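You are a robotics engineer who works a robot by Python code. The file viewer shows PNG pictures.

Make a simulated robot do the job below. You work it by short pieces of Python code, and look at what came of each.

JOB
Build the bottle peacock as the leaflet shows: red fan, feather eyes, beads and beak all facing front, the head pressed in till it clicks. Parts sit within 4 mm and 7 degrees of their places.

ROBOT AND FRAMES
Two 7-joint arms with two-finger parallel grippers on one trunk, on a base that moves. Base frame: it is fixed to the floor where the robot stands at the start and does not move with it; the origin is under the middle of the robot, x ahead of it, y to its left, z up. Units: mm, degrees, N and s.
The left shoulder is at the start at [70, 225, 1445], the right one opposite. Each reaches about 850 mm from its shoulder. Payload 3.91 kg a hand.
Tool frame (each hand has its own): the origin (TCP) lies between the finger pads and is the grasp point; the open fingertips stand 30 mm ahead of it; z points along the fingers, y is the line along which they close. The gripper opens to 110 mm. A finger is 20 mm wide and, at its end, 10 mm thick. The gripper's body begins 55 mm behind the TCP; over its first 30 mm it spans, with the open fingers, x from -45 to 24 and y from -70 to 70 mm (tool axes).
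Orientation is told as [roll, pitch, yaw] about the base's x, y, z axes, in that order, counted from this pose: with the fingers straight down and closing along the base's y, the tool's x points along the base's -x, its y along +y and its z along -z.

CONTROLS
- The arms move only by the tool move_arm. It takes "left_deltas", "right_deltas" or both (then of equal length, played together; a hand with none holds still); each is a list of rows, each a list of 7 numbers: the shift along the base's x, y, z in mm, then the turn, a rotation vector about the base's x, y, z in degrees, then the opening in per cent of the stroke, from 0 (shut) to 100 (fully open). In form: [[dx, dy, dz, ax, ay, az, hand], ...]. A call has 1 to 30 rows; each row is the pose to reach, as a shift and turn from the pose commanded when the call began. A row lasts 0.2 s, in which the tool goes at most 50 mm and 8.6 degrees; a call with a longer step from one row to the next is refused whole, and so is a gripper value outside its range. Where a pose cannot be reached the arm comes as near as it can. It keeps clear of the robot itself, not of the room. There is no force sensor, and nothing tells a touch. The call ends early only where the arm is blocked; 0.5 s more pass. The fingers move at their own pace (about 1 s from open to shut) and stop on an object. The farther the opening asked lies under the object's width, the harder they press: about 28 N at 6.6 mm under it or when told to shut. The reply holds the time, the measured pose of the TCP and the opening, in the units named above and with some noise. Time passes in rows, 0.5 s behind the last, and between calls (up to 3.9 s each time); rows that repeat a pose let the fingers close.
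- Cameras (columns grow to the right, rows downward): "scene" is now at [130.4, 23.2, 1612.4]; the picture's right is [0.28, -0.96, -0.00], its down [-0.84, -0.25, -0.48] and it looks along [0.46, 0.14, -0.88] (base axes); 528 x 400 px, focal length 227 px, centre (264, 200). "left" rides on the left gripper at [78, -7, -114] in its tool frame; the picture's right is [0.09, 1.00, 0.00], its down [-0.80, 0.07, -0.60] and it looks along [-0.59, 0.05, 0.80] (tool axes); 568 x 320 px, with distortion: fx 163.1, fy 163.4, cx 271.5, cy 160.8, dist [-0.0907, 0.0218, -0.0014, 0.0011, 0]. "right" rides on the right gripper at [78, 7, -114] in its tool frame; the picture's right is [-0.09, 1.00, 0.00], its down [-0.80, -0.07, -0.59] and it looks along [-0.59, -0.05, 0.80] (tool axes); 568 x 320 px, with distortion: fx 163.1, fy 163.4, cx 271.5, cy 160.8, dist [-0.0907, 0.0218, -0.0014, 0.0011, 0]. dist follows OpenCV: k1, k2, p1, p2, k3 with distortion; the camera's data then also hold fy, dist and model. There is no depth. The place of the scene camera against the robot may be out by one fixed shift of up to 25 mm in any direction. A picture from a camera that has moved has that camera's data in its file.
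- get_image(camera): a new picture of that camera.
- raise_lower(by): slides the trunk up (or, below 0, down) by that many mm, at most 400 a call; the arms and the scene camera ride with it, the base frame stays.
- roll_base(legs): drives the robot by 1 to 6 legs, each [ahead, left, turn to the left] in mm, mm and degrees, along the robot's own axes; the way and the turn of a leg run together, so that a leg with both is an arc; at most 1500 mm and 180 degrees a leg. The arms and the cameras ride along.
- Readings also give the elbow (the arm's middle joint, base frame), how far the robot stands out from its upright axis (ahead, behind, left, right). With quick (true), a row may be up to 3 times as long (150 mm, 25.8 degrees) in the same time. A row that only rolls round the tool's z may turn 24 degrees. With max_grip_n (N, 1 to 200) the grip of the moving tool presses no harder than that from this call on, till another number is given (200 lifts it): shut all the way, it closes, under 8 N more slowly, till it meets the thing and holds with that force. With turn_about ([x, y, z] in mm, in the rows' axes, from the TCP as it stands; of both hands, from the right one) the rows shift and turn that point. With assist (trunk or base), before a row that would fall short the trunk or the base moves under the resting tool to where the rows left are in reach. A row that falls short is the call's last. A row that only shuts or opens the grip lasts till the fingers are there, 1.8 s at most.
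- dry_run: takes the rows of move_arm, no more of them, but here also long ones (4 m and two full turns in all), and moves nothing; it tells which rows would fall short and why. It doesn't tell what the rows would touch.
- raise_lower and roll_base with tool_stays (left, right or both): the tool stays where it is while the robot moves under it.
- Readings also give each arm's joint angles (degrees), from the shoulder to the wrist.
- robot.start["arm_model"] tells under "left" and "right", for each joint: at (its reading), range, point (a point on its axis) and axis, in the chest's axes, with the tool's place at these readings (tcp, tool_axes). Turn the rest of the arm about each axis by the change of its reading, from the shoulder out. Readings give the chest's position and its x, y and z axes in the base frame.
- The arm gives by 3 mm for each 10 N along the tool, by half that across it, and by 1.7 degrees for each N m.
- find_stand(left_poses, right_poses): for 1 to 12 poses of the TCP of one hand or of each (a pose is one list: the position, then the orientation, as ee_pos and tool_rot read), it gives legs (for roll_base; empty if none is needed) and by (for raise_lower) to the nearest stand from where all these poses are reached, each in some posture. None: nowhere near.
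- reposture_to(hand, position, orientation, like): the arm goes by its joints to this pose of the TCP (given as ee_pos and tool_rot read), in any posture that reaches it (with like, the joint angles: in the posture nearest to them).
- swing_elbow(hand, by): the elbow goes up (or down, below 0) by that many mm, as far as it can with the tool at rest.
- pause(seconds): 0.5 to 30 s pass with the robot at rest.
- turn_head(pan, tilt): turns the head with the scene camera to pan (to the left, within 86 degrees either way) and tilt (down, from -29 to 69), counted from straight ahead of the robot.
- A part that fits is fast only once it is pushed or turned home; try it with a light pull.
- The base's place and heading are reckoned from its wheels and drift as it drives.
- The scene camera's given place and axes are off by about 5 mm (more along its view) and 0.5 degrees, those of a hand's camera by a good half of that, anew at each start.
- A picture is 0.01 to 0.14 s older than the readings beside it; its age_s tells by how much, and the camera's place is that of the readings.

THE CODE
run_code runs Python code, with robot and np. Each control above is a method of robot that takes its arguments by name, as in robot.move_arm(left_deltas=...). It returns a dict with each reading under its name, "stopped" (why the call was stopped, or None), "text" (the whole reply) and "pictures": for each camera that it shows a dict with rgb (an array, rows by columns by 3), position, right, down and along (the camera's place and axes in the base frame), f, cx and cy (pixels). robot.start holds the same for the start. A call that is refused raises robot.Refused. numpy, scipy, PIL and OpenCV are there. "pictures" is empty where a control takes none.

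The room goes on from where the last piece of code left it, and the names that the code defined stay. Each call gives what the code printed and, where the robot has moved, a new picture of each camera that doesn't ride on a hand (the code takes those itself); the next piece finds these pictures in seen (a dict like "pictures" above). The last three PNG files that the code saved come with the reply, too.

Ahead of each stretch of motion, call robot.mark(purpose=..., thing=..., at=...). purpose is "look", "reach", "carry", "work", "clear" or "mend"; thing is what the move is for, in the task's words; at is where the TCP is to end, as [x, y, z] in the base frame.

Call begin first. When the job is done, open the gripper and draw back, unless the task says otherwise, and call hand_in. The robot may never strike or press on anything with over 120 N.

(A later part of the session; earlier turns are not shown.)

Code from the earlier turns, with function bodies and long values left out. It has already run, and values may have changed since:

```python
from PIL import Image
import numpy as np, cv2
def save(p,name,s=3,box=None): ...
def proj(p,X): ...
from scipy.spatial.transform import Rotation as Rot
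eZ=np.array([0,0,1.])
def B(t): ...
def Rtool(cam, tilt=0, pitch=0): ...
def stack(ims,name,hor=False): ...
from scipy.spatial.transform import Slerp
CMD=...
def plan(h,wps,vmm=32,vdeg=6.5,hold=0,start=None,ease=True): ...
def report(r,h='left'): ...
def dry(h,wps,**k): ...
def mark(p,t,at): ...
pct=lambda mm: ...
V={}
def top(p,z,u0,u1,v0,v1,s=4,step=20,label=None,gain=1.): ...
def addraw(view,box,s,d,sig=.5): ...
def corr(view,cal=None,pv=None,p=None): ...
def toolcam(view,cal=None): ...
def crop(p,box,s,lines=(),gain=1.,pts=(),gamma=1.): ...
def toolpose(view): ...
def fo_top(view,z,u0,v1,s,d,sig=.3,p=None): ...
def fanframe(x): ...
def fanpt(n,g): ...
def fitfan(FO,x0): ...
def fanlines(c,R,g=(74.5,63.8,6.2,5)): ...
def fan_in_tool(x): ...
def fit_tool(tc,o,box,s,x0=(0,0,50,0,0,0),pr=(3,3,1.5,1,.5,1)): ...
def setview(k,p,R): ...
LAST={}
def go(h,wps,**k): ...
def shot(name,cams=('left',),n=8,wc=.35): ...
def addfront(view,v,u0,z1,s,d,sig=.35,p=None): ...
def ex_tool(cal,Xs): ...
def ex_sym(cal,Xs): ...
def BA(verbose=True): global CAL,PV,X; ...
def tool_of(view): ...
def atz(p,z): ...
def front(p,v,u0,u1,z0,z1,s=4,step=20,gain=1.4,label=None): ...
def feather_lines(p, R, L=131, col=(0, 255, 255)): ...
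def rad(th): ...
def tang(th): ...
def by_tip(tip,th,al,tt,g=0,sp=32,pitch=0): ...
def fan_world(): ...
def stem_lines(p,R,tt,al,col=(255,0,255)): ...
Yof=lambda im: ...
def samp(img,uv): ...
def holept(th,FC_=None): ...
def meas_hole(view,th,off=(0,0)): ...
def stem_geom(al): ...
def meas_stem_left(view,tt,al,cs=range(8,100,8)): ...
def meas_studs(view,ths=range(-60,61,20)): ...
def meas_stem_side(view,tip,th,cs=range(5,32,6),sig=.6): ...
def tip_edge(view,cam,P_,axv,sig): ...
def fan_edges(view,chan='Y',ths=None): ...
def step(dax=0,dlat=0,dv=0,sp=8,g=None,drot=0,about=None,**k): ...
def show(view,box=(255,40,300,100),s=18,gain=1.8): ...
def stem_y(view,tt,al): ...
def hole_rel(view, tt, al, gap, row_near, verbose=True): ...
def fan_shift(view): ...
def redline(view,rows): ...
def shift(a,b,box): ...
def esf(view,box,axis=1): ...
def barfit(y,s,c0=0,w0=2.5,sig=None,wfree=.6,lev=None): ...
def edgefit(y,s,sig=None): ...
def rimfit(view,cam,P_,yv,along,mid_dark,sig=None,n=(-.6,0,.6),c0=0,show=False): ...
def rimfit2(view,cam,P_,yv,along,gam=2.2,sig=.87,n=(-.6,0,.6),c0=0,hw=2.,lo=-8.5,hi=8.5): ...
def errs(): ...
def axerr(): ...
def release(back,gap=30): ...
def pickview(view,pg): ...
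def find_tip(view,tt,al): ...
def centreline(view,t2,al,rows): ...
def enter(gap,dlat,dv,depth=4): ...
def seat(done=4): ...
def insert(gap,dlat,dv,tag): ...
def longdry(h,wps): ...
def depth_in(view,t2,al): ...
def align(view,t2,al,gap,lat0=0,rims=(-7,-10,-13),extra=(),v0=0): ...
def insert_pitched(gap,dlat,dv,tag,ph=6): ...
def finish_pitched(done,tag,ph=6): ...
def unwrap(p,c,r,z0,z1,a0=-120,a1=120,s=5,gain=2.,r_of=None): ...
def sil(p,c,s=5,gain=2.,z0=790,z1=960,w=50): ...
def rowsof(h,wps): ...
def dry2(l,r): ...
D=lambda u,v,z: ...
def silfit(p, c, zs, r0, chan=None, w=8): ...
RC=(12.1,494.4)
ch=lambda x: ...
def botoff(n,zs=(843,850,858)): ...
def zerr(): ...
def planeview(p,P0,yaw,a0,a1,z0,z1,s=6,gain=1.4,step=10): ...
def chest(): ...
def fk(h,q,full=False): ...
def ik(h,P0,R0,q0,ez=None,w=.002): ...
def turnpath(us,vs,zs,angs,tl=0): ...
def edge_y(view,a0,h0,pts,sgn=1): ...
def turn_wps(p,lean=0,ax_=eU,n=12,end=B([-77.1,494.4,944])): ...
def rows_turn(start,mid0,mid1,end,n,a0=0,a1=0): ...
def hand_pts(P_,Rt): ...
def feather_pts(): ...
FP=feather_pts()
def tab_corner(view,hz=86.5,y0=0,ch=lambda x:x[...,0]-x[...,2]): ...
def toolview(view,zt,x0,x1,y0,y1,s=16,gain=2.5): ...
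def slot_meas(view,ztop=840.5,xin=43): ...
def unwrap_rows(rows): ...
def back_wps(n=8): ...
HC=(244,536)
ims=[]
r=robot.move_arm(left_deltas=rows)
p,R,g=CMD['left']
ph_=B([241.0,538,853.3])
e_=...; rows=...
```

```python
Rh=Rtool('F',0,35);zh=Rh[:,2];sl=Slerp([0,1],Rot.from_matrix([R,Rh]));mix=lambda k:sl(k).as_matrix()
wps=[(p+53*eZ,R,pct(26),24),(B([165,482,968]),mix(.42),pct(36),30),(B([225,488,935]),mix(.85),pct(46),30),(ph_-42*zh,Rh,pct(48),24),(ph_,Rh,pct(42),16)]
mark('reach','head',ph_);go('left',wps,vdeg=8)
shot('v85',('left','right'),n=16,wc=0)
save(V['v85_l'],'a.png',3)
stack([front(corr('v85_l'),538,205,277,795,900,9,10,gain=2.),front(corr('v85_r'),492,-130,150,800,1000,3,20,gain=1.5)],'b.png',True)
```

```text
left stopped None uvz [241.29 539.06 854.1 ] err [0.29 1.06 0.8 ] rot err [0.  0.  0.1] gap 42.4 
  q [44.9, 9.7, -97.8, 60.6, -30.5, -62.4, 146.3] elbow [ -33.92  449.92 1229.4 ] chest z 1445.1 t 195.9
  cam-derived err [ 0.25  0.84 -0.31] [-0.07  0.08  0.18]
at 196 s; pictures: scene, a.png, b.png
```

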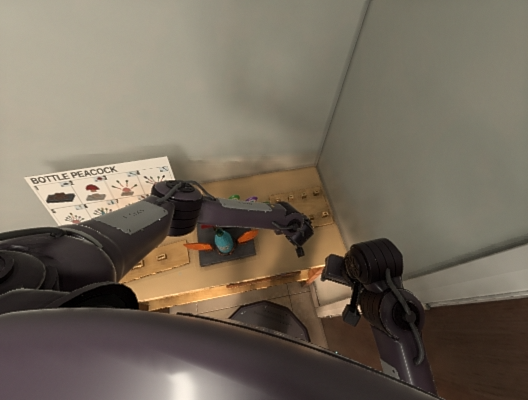

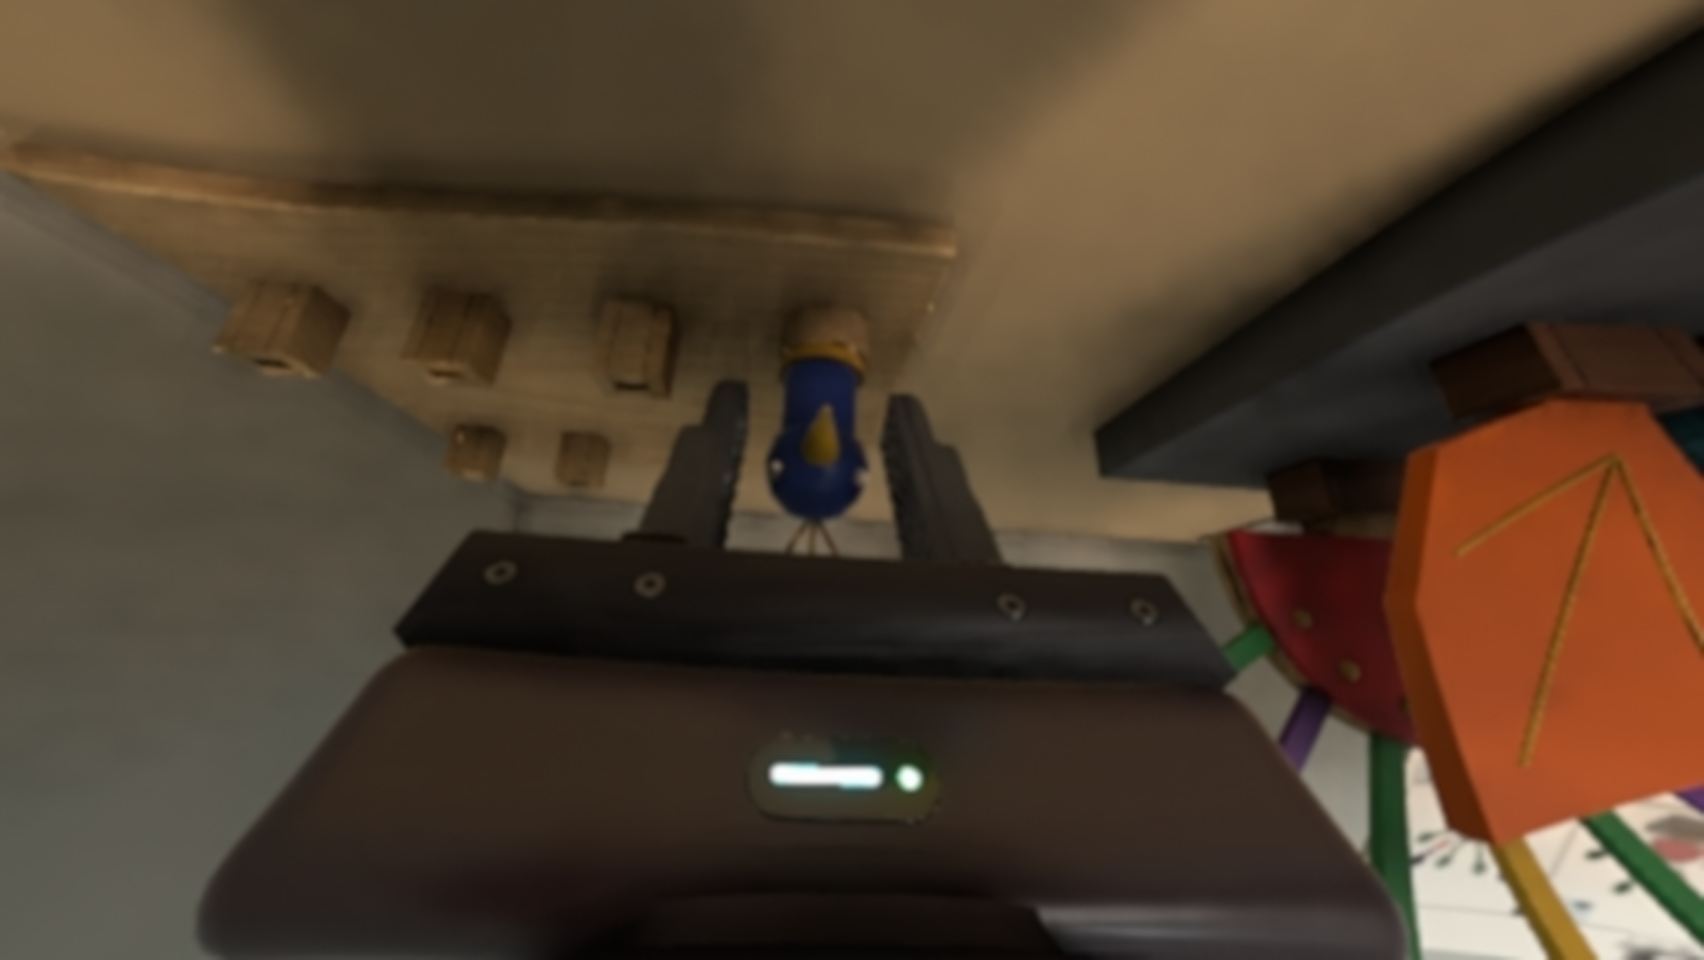

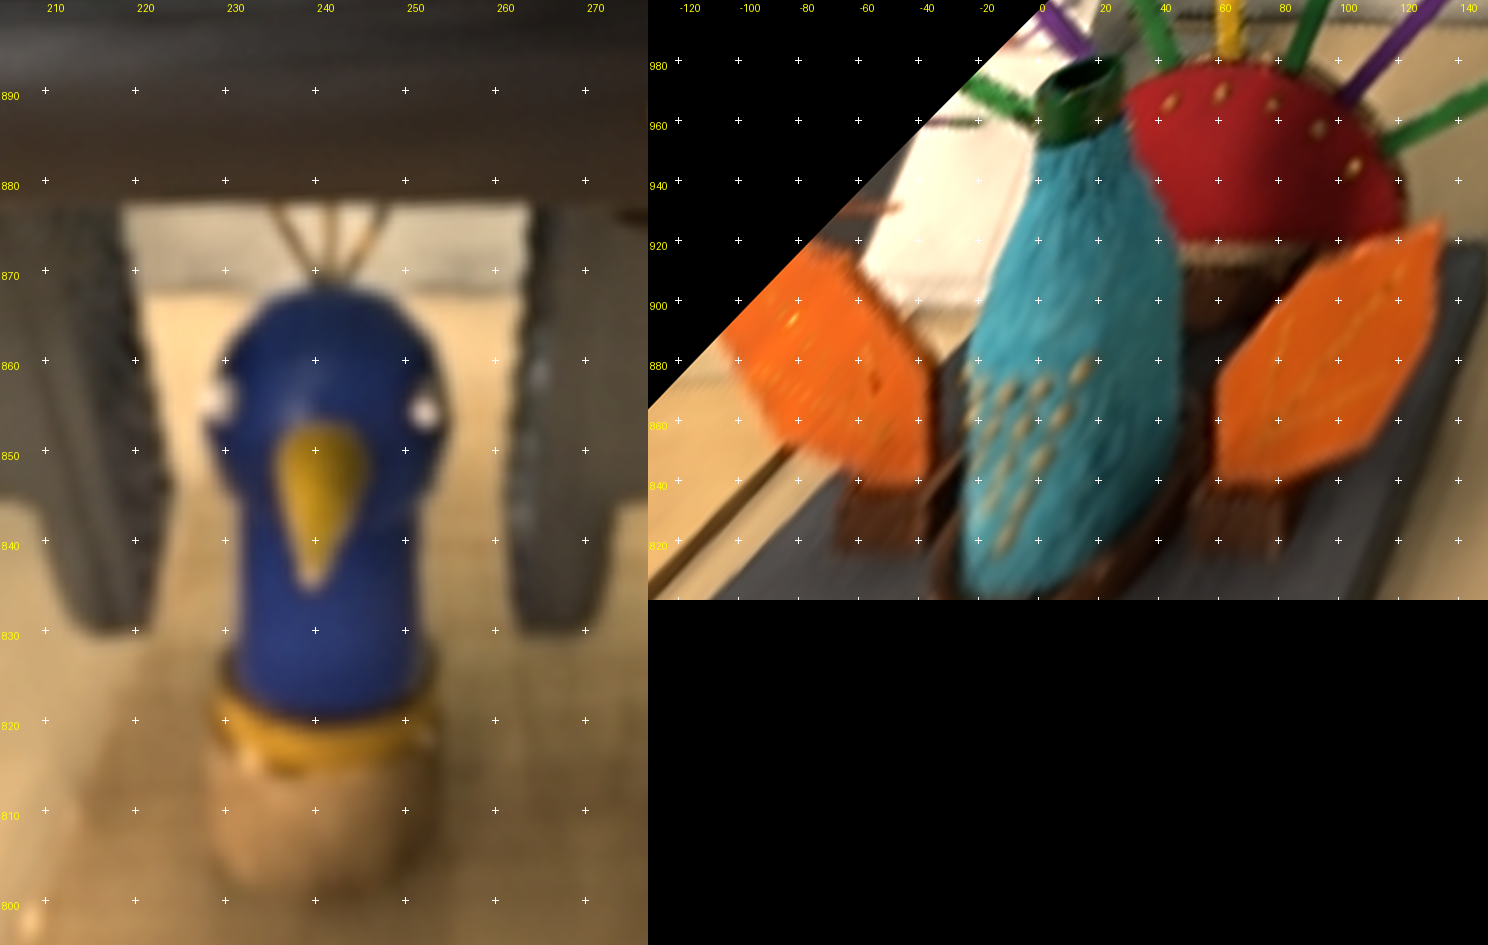

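```python
r=robot.move_arm(left_deltas=[[0,0,0,0,0,0,0]]);CMD['left'][2]=0;LAST['r']=r;report(r)
shot('v86',('left',),n=16,wc=0)
stack([front(corr('v85_l'),538,205,277,795,900,9,10,gain=2.),front(corr('v86_l'),538,205,277,795,900,9,10,gain=2.)],'a.png',True)
stack([top(corr('v85_r'),971.5,-8,32,474,514,16,5,gain=2.5),top(corr('v71_r'),971.5,-8,32,474,514,16,5,gain=2.5)],'b.png',True)
p,R,g=CMD['left']
wps=[(p+26*eZ,R,0,12),(B([225,505,950]),R,0,30),(B([130,488,1022]),R,0,34),(B([12,494.4,1030]),R,0,24)];dry('left',wps)
```

```text
left stopped None uvz [240.88 538.23 854.  ] err [-0.12  0.23  0.7 ] rot err [-0.    0.08  0.06] gap 27.3 
  q [44.8, 9.8, -97.5, 60.8, -30.7, -62.6, 146.2] elbow [ -34.4   450.86 1229.6 ] chest z 1445.2 t 197.1
  cam-derived err [-0.29  0.28  1.05] [-0.1   0.29  0.19]
15 rows: every row is in reach
at 197 s; pictures: scene, a.png, b.png
```

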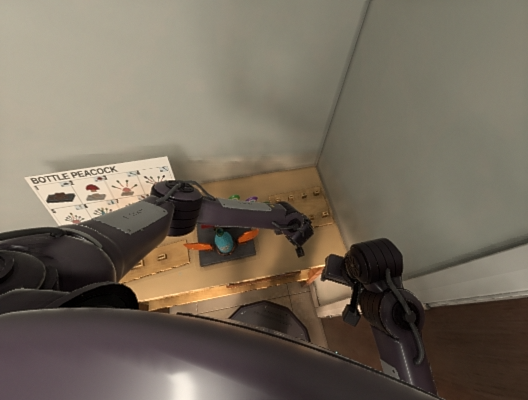

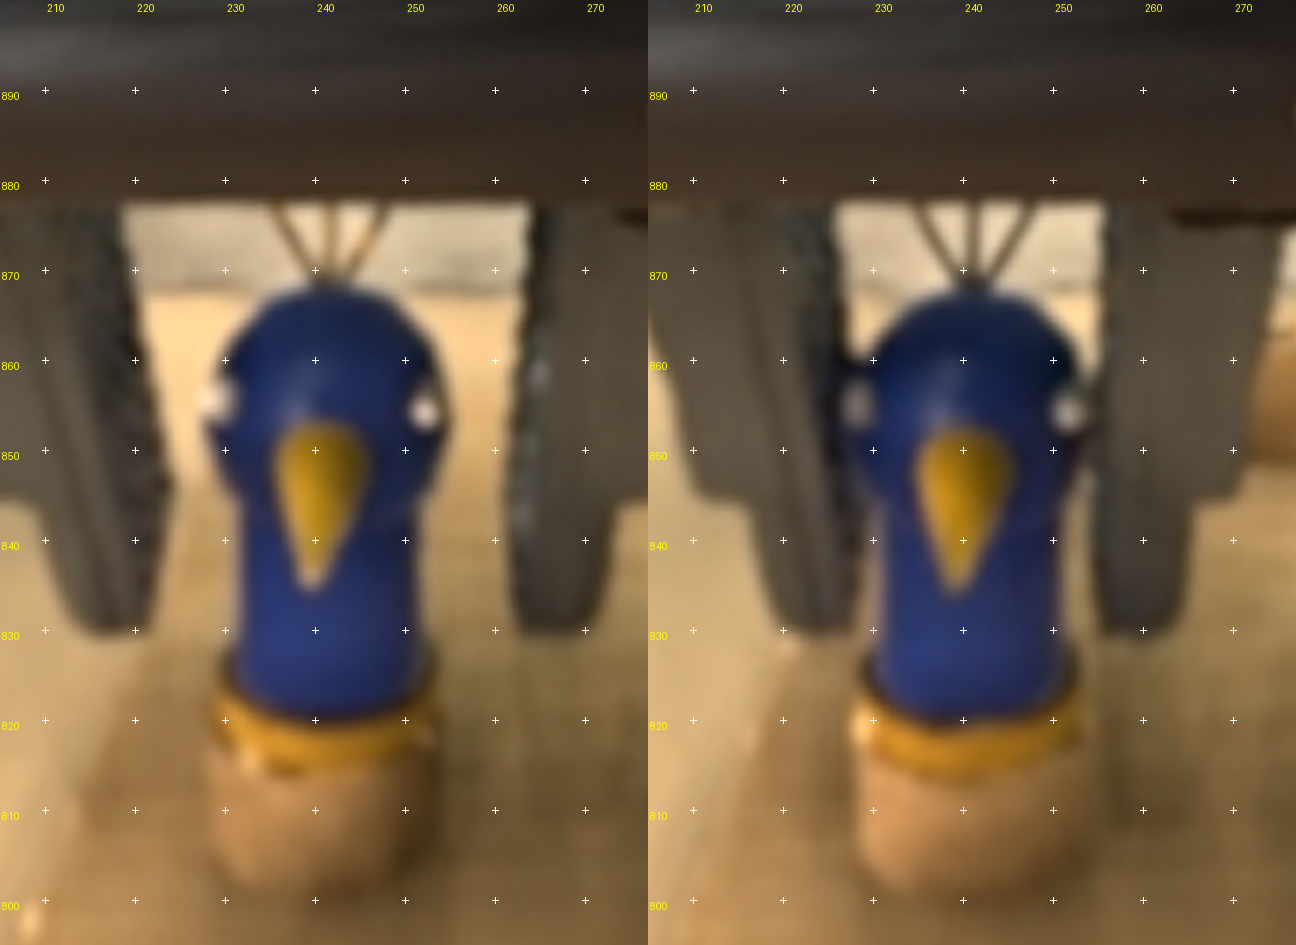

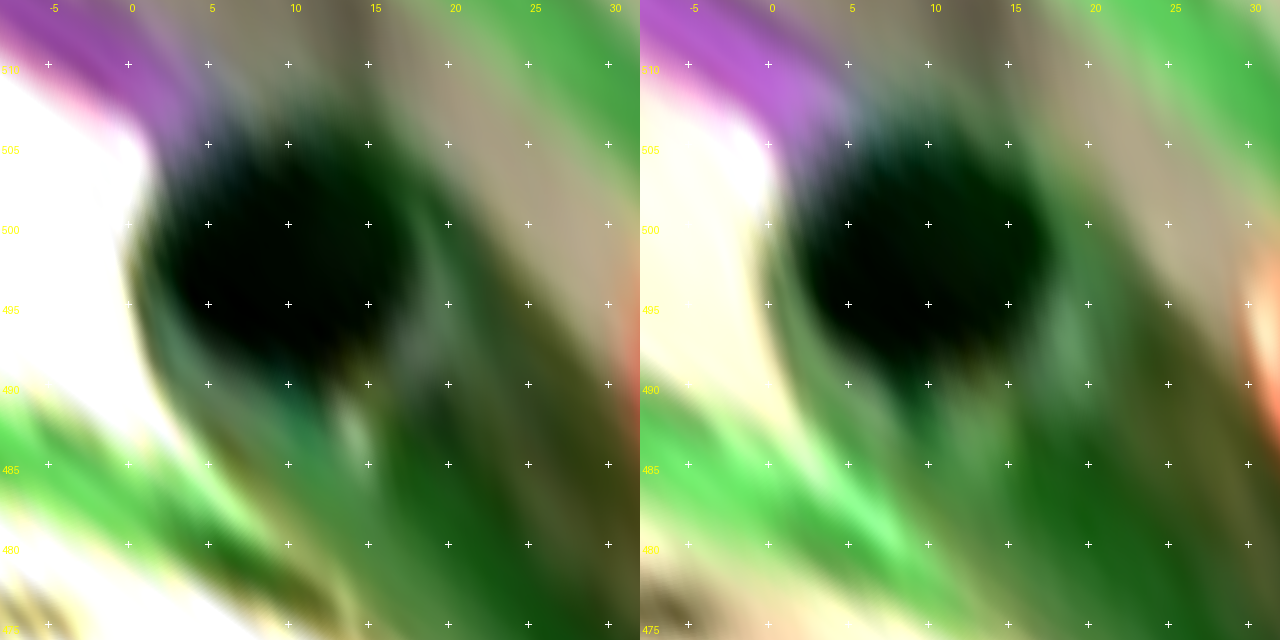

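```python
mark('carry','head',B([12,494.4,1003]))
wps[-1]=(B([12,494.4,1029]),R,0,22);go('left',wps)
shot('v87',('left','right'),n=16,wc=0)
save(V['v87_l'],'a.png',3)
stack([sil(corr('v87_l'),RC,10,z0=945,z1=1045,w=30),sil(corr('v87_r'),RC,10,z0=945,z1=1045,w=30)],'b.png',True)
```

```text
left stopped None uvz [  12.17  494.23 1028.5 ] err [ 0.17 -0.17 -0.5 ] rot err [-0.    0.08  0.16] gap 27.3 
  q [22.8, 62.0, -67.1, 129.3, -53.0, -79.7, 153.5] elbow [-300.48  436.66 1302.2 ] chest z 1443.8 t 201.2
  cam-derived err [-0.69  0.94  1.13] [-0.19  0.15  0.17]
at 201 s; pictures: scene, a.png, b.png
```

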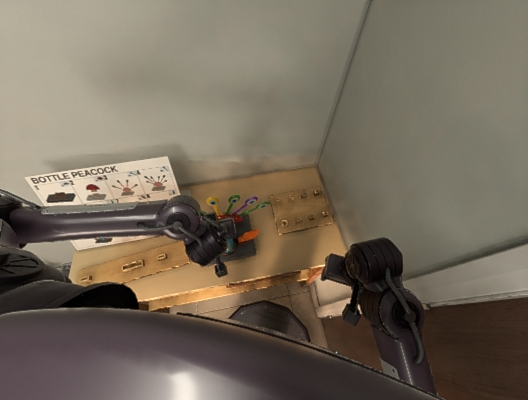

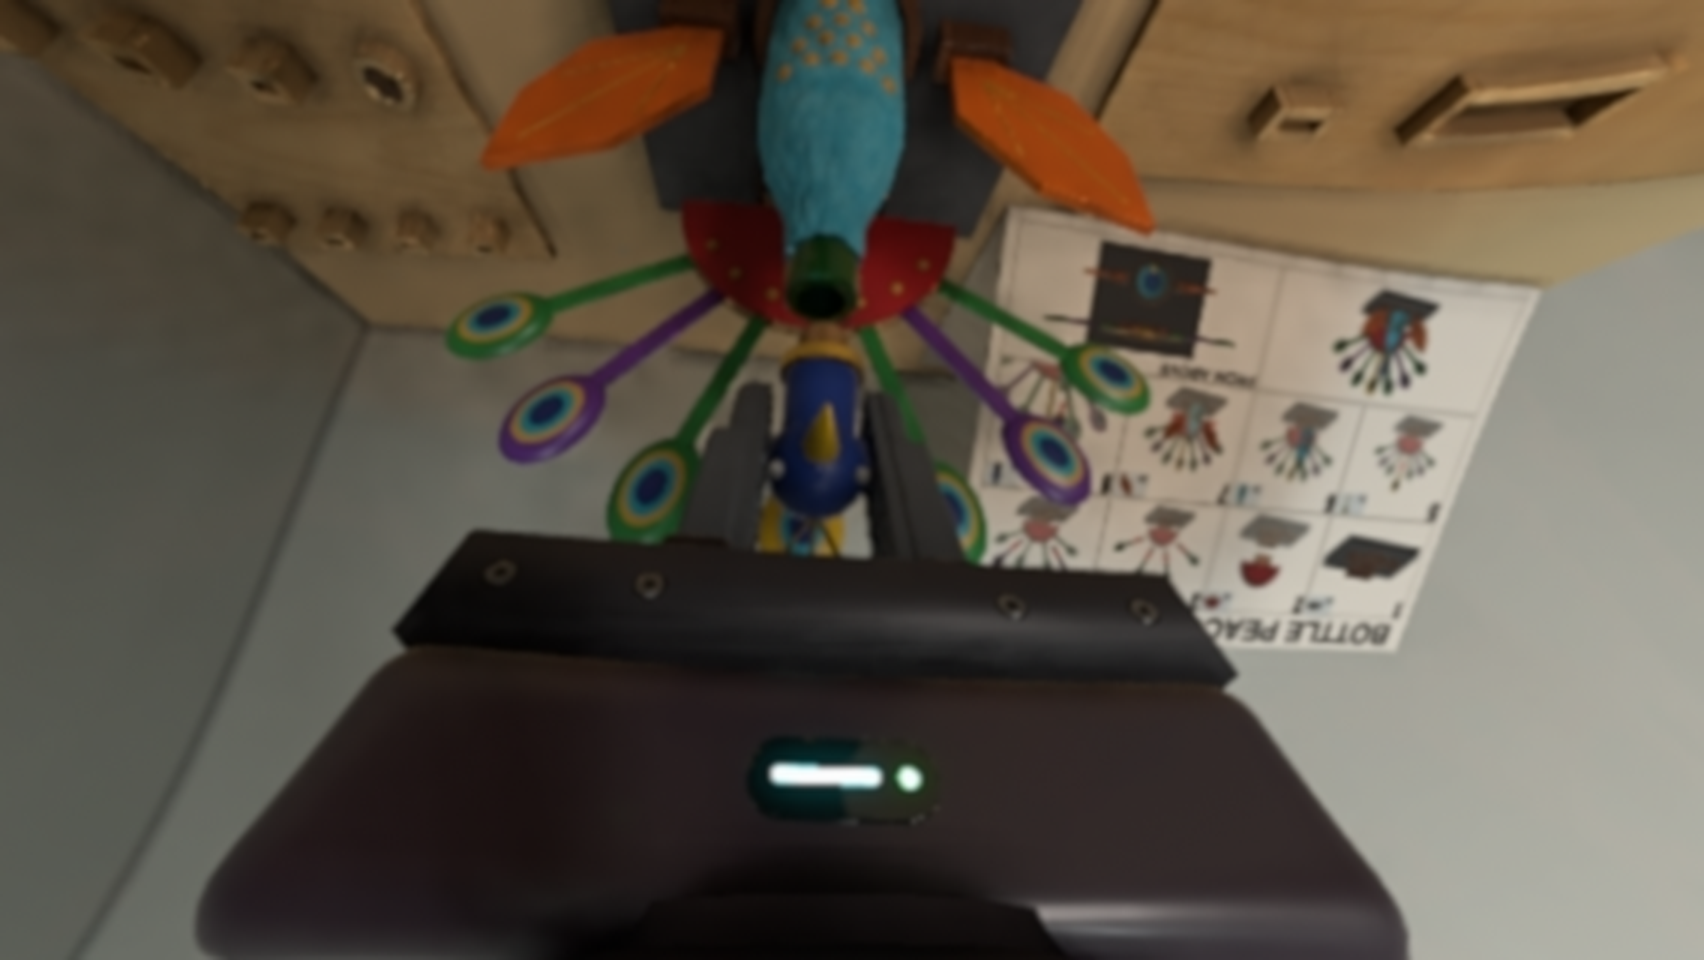

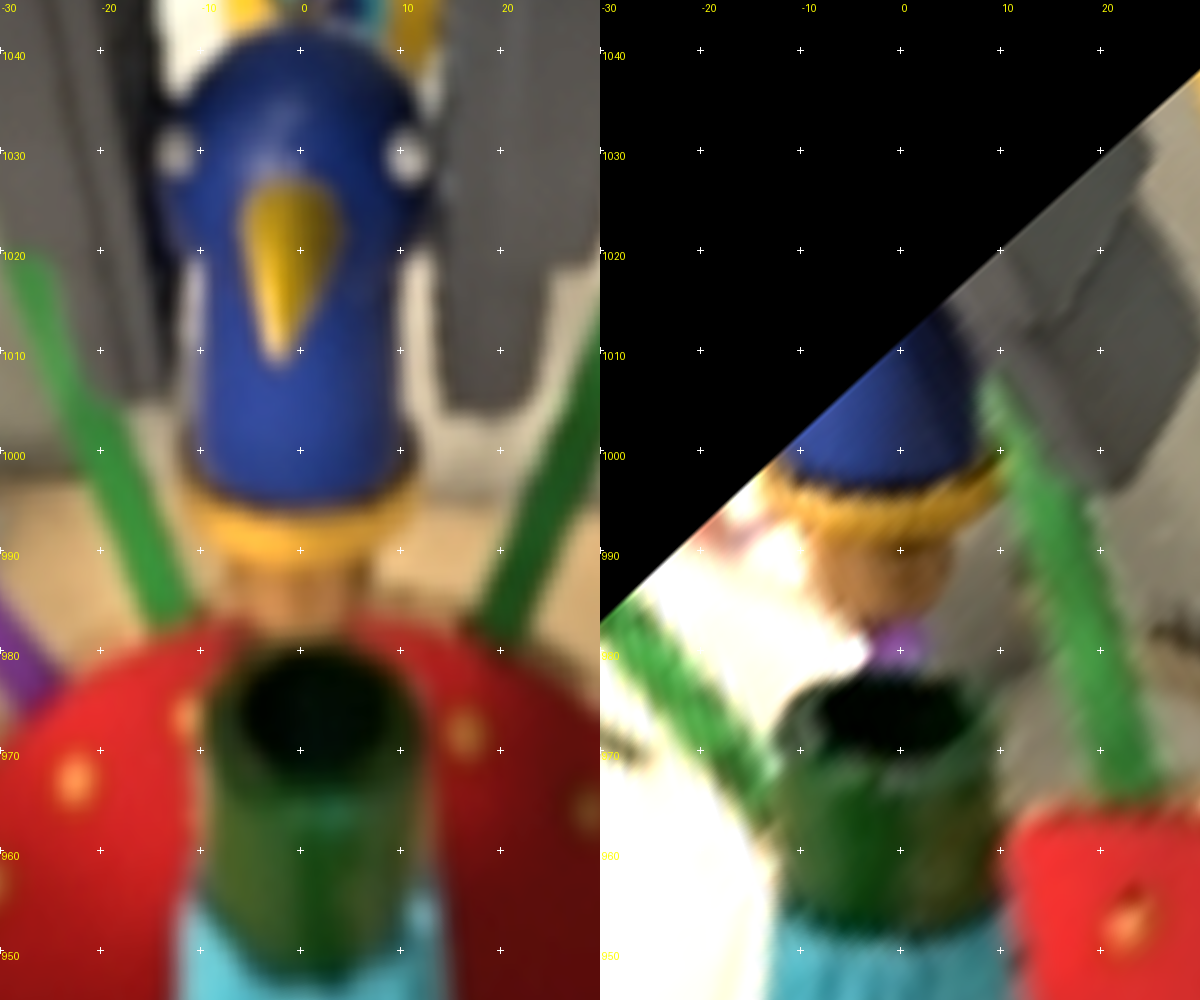

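```python
def prof(view,z,ch=Yof,w=16,dz=(-1,0,1)):
    p=corr(view);c3=B([*RC,0]);d=c3-p['position'];d[2]=0;d/=np.linalg.norm(d);e=np.cross(d,eZ);I=ch(V[view]['rgb'].astype(float));s=np.arange(-w,w+.01,.25)
    return s,np.mean([samp(I,proj(p,c3+(z+k)*eZ+s[:,None]*e)) for k in dz],0),e
def edges(view,z,l0,r0,ch=Yof,sig=1.1,w=2.8,gm=2.2):
    s,y,e=prof(view,z,ch,20);out=[]
    if gm!=1: y=80*(np.clip(y,1,None)/80)**gm
    for x in(l0,r0):
        for it in range(2):
            m=np.abs(s-x)<=w;x=x+np.clip(edgefit(y[m],s[m]-x,sig)[0],-1.5,1.5)
        out.append(x)
    return np.round([np.mean(out),(out[1]-out[0])/2],2)
Rch=lambda x:x[...,0];Bch=lambda x:x[...,2];Gch=lambda x:x[...,1]
print('L neck',[edges('v87_l',z,-10,10,Rch) for z in(1006,1010,1014)])
print('L collar',[edges('v87_l',z,-12,12,Yof) for z in(1000,1001)])
print('L lip',[edges('v87_l',z,-10,13,Rch) for z in(963,967,971)])
print('L hole',[edges('v87_l',z,-6,9,Gch,gm=1) for z in(973,974)])
print('L bottle neck',[edges('v87_l',z,-12,14,Bch,gm=1) for z in(948,951)])
print('R peg',[edges('v87_r',z,-9,5.5,Bch,1.6,3.5) for z in(987,989)],[edges('v87_r',z,-9,5.5,Rch,1.6,3.5,gm=1) for z in(987,989)])
print('R lip',[edges('v87_r',z,-12.5,9.8,Rch,1.6,3.5,gm=1) for z in(960,964,968)])
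print('R hole',[edges('v87_r',z,-8,7,Gch,1.6,3,gm=1) for z in(973,974)])
stack([sil(corr('v87_l'),RC,22,z0=960,z1=1005,w=17,gain=2.5),sil(corr('v87_r'),RC,22,z0=960,z1=1005,w=17,gain=1.5)],'b.png',True)
```

```text
L neck [array([ 0.29, 10.03]), array([0.15, 9.92]), array([-1.44, 11.56])]
L collar [array([-0.08, 12.38]), array([-0.18, 12.35])]
L lip [array([ 1.13, 10.64]), array([ 1.45, 10.96]), array([ 1.67, 11.92])]
L hole [array([1.23, 7.32]), array([1.36, 7.47])]
L bottle neck [array([ 1.23, 13.47]), array([ 1.04, 13.37])]
R peg [array([-2.28,  7.08]), array([-2.08,  7.4 ])] [array([-0.19,  8.69]), array([-2.06,  6.98])]
R lip [array([-1.51, 11.73]), array([-2.38, 13.12]), array([-0.55, 10.05])]
R hole [array([-0.35,  7.68]), array([-0.91,  8.22])]
at 201 s; pictures: b.png
```

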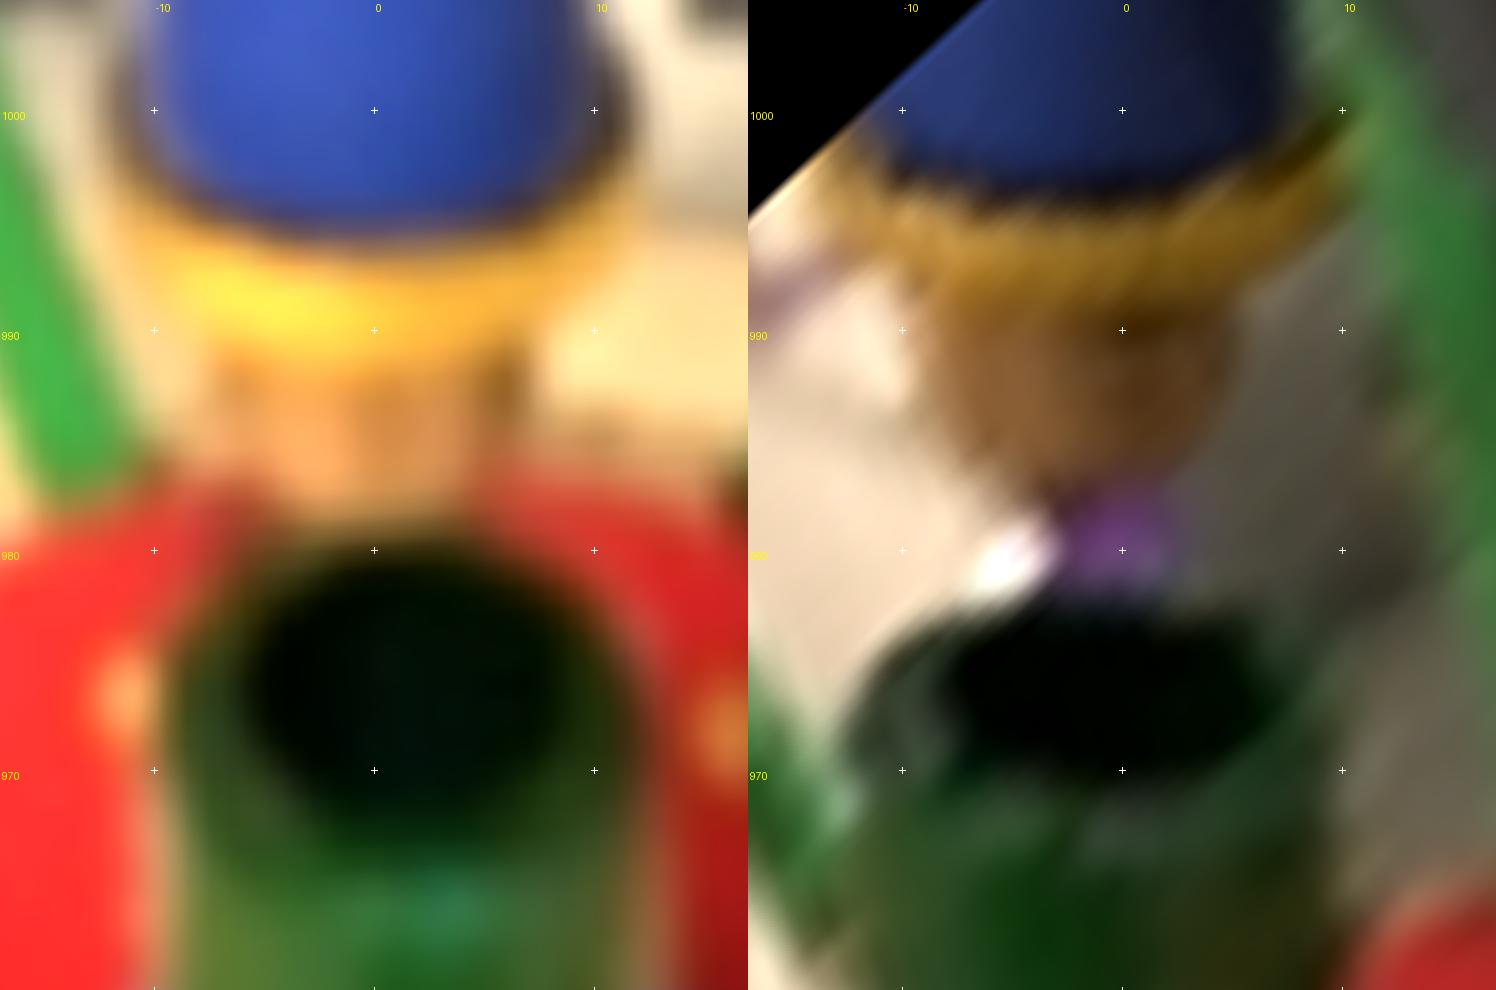

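```python
p,R,g=CMD['left'];go('left',[(p+D(1.35,-.1,-9),R,0,4.5)],ease=False);shot('v88',('left','right'),n=16,wc=0)
print('L neck',[edges('v88_l',z,-9,11,Rch) for z in(997,1001)],'lip',[edges('v88_l',z,-10,13,Rch) for z in(963,967)],[edges('v88_l',z,-12,14,Bch,gm=1) for z in(948,951)])
stack([sil(corr('v88_l'),RC,22,z0=955,z1=1000,w=17,gain=2.5),sil(corr('v88_r'),RC,22,z0=955,z1=1000,w=17,gain=1.5)],'b.png',True)
```

```text
left stopped None uvz [  13.57  494.9  1019.2 ] err [ 0.22  0.6  -0.8 ] rot err [-0.2   0.08  0.06] gap 27.3 
  q [30.0, 62.6, -77.0, 128.0, -46.1, -78.8, 151.4] elbow [-291.63  448.87 1309.9 ] chest z 1444.4 t 202.4
  cam-derived err [-0.89  0.95  0.19] [-0.22  0.24  0.12]
L neck [array([ 1.49, 10.04]), array([-0.3, 11.7])] lip [array([ 1.11, 10.71]), array([ 1.39, 10.83])] [array([ 1.35, 13.41]), array([ 1.19, 13.3 ])]
at 202 s; pictures: scene, b.png
```

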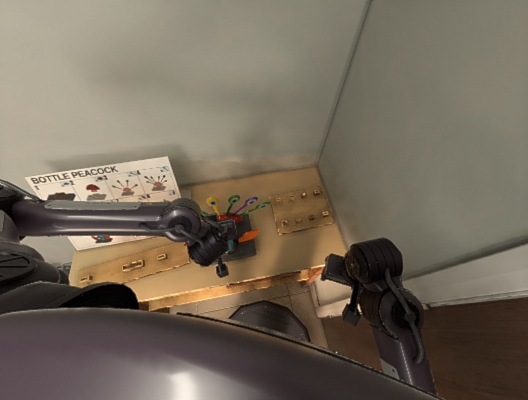

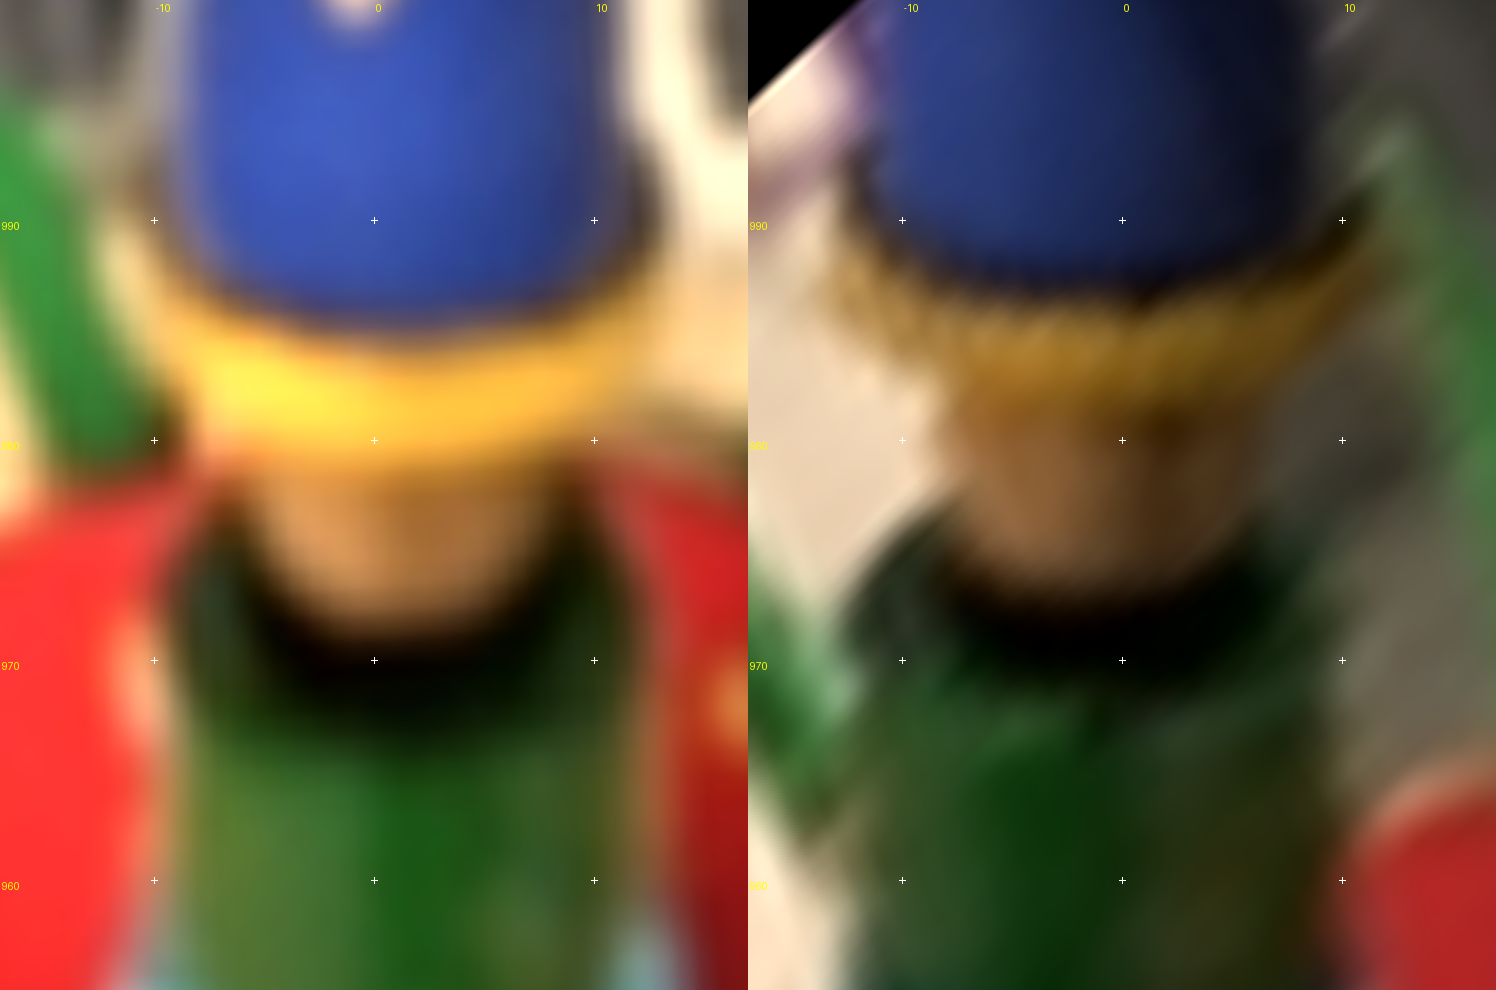

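```python
p,R,g=CMD['left'];pz=lambda z:np.array([p[0],p[1],z]);mark('work','head',pz(1003))
go('left',[(pz(1010.5),R,0,3)],ease=False);e=zerr()
if e<2:
    go('left',[(pz(999),R,0,3)],ease=False);e=zerr()
shot('v89',('left','right'),n=16,wc=0)
stack([sil(corr('v89_l'),RC,12,z0=945,z1=1025,w=25,gain=2.5),sil(corr('v89_r'),RC,12,z0=945,z1=1025,w=25,gain=1.5)],'b.png',True)
```

```text
left stopped None uvz [  13.79  495.36 1011.9 ] err [0.44 1.06 1.4 ] rot err [0.  0.  0.1] gap 27.3 
  q [36.2, 63.1, -86.2, 127.1, -37.8, -78.0, 147.8] elbow [-287.65  459.   1320.6 ] chest z 1444.4 t 203.4
  err [-0.2  0.8  1.4]
left stopped None uvz [  14.16  494.76 1005.7 ] err [0.81 0.46 6.7 ] rot err [ 0.3  -0.16  0.08] gap 27.3 
  q [41.8, 62.5, -93.5, 125.8, -34.4, -77.4, 148.0] elbow [-283.12  469.62 1327.3 ] chest z 1445.7 t 204.5
  err [0.2 0.7 6.5]
  cam-derived err [-1.11  1.17  5.98] [ 0.37 -0.01  0.24]
at 205 s; pictures: scene, b.png
```

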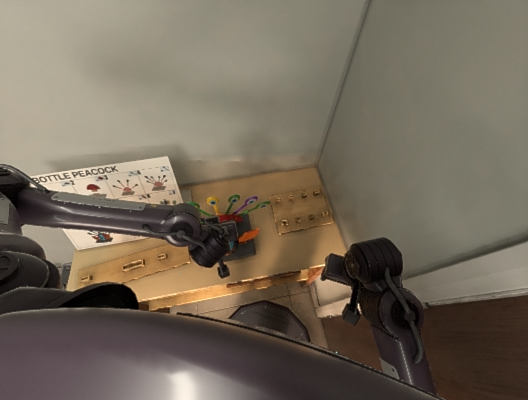

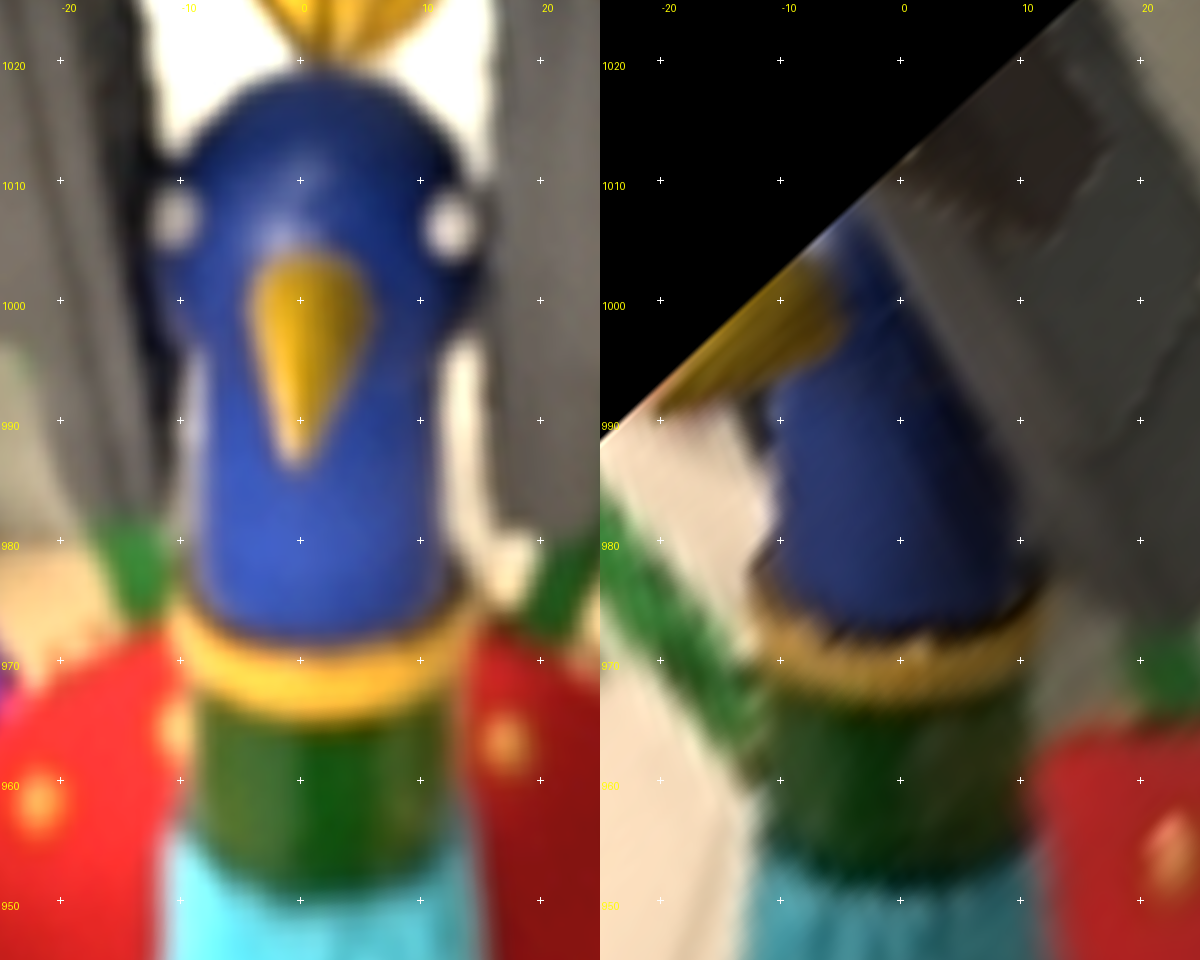

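```python
go('left',[(pz(995.5),R,0,2)],ease=False);e=zerr()
shot('v90',('left','right'),n=16,wc=0)
def green_h(view):
    p_=corr(view);c3=B([*RC,0]);d=c3-p_['position'];d[2]=0;d/=np.linalg.norm(d);e=np.cross(d,eZ);rgb=V[view]['rgb'].astype(float);zz=np.arange(935,990,.25);x0=1.5 if view[-1]=='l' else -.5
    pr=np.mean([samp(Yof(rgb),proj(p_,c3-11.8*d+zz[:,None]*eZ+(x0+k)*e)) for k in(-2,-1,0,1,2)],0);i=pr[(zz>950)&(zz<975)].argmin()+np.argmax(zz>950);g=np.gradient(pr)
    a=zz[:i][g[:i].argmin()];m=(zz>zz[i])&(zz<zz[i]+22);b=zz[m][g[m].argmax()]
    f=lambda z0:z0+edgefit(pr[np.abs(zz-z0)<3.5],zz[np.abs(zz-z0)<3.5]-z0,1.4)[0]
    a,b=f(a),f(b);print(view,'green from %.2f to collar %.2f: %.2f'%(a,b,b-a))
for v in['v89_l','v90_l','v89_r','v90_r']: green_h(v)
stack([sil(corr('v90_l'),RC,12,z0=945,z1=1025,w=25,gain=2.5),sil(corr('v90_r'),RC,12,z0=945,z1=1025,w=25,gain=1.5)],'b.png',True)
```

```text
left stopped None uvz [  14.4   494.49 1005.2 ] err [1.05 0.19 9.7 ] rot err [ 0.6  -0.24  0.23] gap 27.3 
  q [43.4, 62.3, -95.6, 125.8, -33.3, -77.6, 148.0] elbow [-279.82  470.44 1332.  ] chest z 1445.6 t 205.1
  err [ 1.   0.3 10. ]
  cam-derived err [ 0.77  0.67 10.68] [ 0.6  -0.15  0.29]
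v89_l green from 959.07 to collar 973.29: 14.23
v90_l green from 959.11 to collar 973.42: 14.31
v89_r green from 957.53 to collar 973.37: 15.84
v90_r green from 957.69 to collar 973.23: 15.54
at 205 s; pictures: scene, b.png
```

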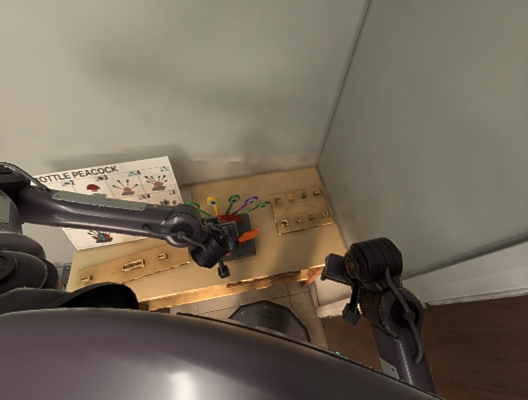

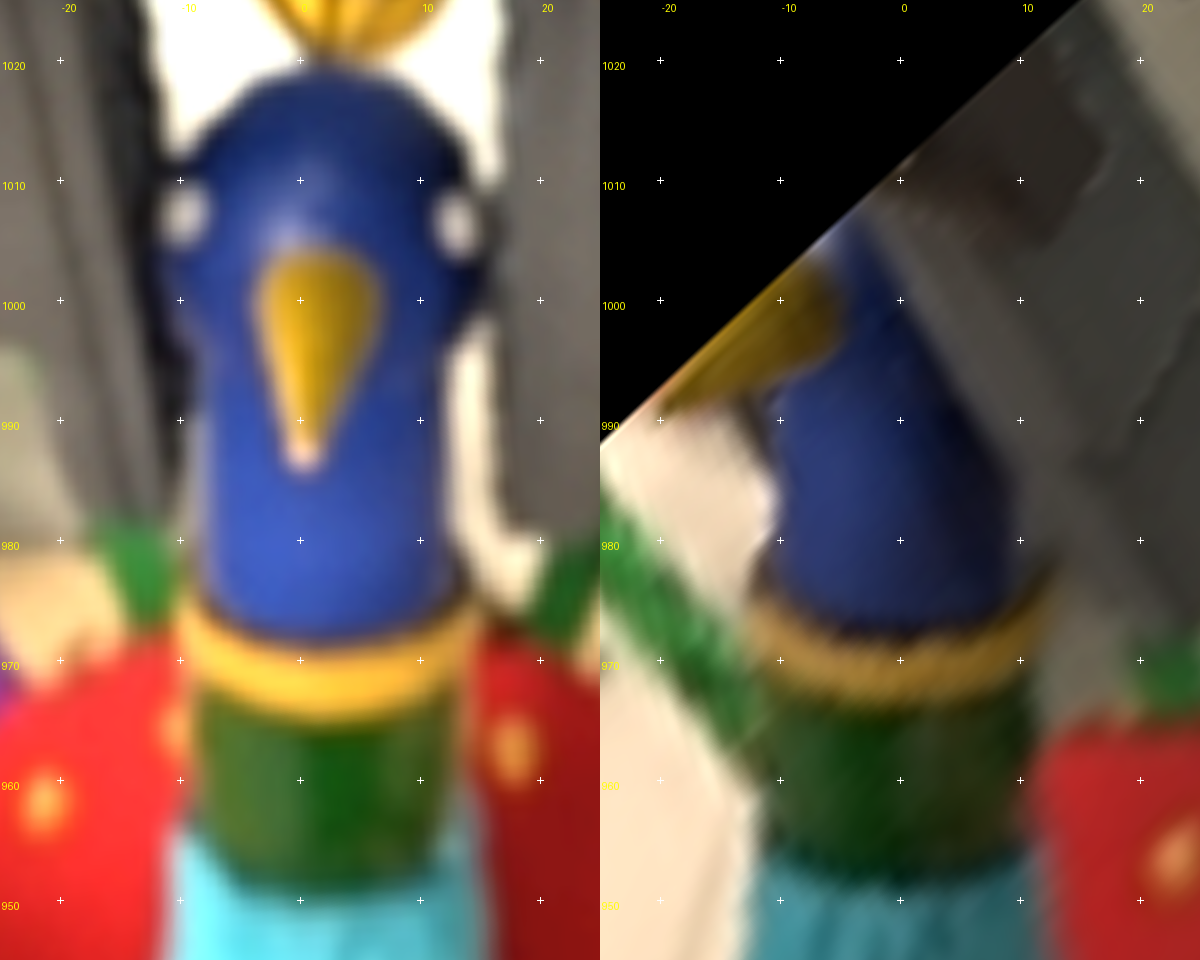

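```python
mark('work','head (light pull)',pz(1009.5))
go('left',[(pz(1009.7),R,0,4)],ease=False);e=zerr()
shot('v91',('left','right'),n=16,wc=0)
for v in['v91_l','v91_r']: green_h(v)
stack([sil(corr('v90_l'),RC,4,z0=790,z1=1025,w=45,gain=2.),sil(corr('v91_l'),RC,4,z0=790,z1=1025,w=45,gain=2.),sil(corr('v90_r'),RC,4,z0=790,z1=1025,w=45,gain=1.5),sil(corr('v91_r'),RC,4,z0=790,z1=1025,w=45,gain=1.5)],'b.png',True)
```

```text
left stopped None uvz [  12.34  495.32 1008.9 ] err [-1.01  1.02 -0.8 ] rot err [-0.2   0.08  0.06] gap 27.1 
  q [37.1, 63.1, -87.7, 126.7, -36.5, -77.8, 147.2] elbow [-285.92  462.18 1324.4 ] chest z 1445.0 t 206.3
  err [-0.9  0.9 -0.6]
  cam-derived err [-0.51  0.89 -0.22] [-0.17  0.21  0.13]
v91_l green from 962.55 to collar 977.50: 14.95
v91_r green from 961.19 to collar 976.90: 15.71
at 206 s; pictures: scene, b.png
```

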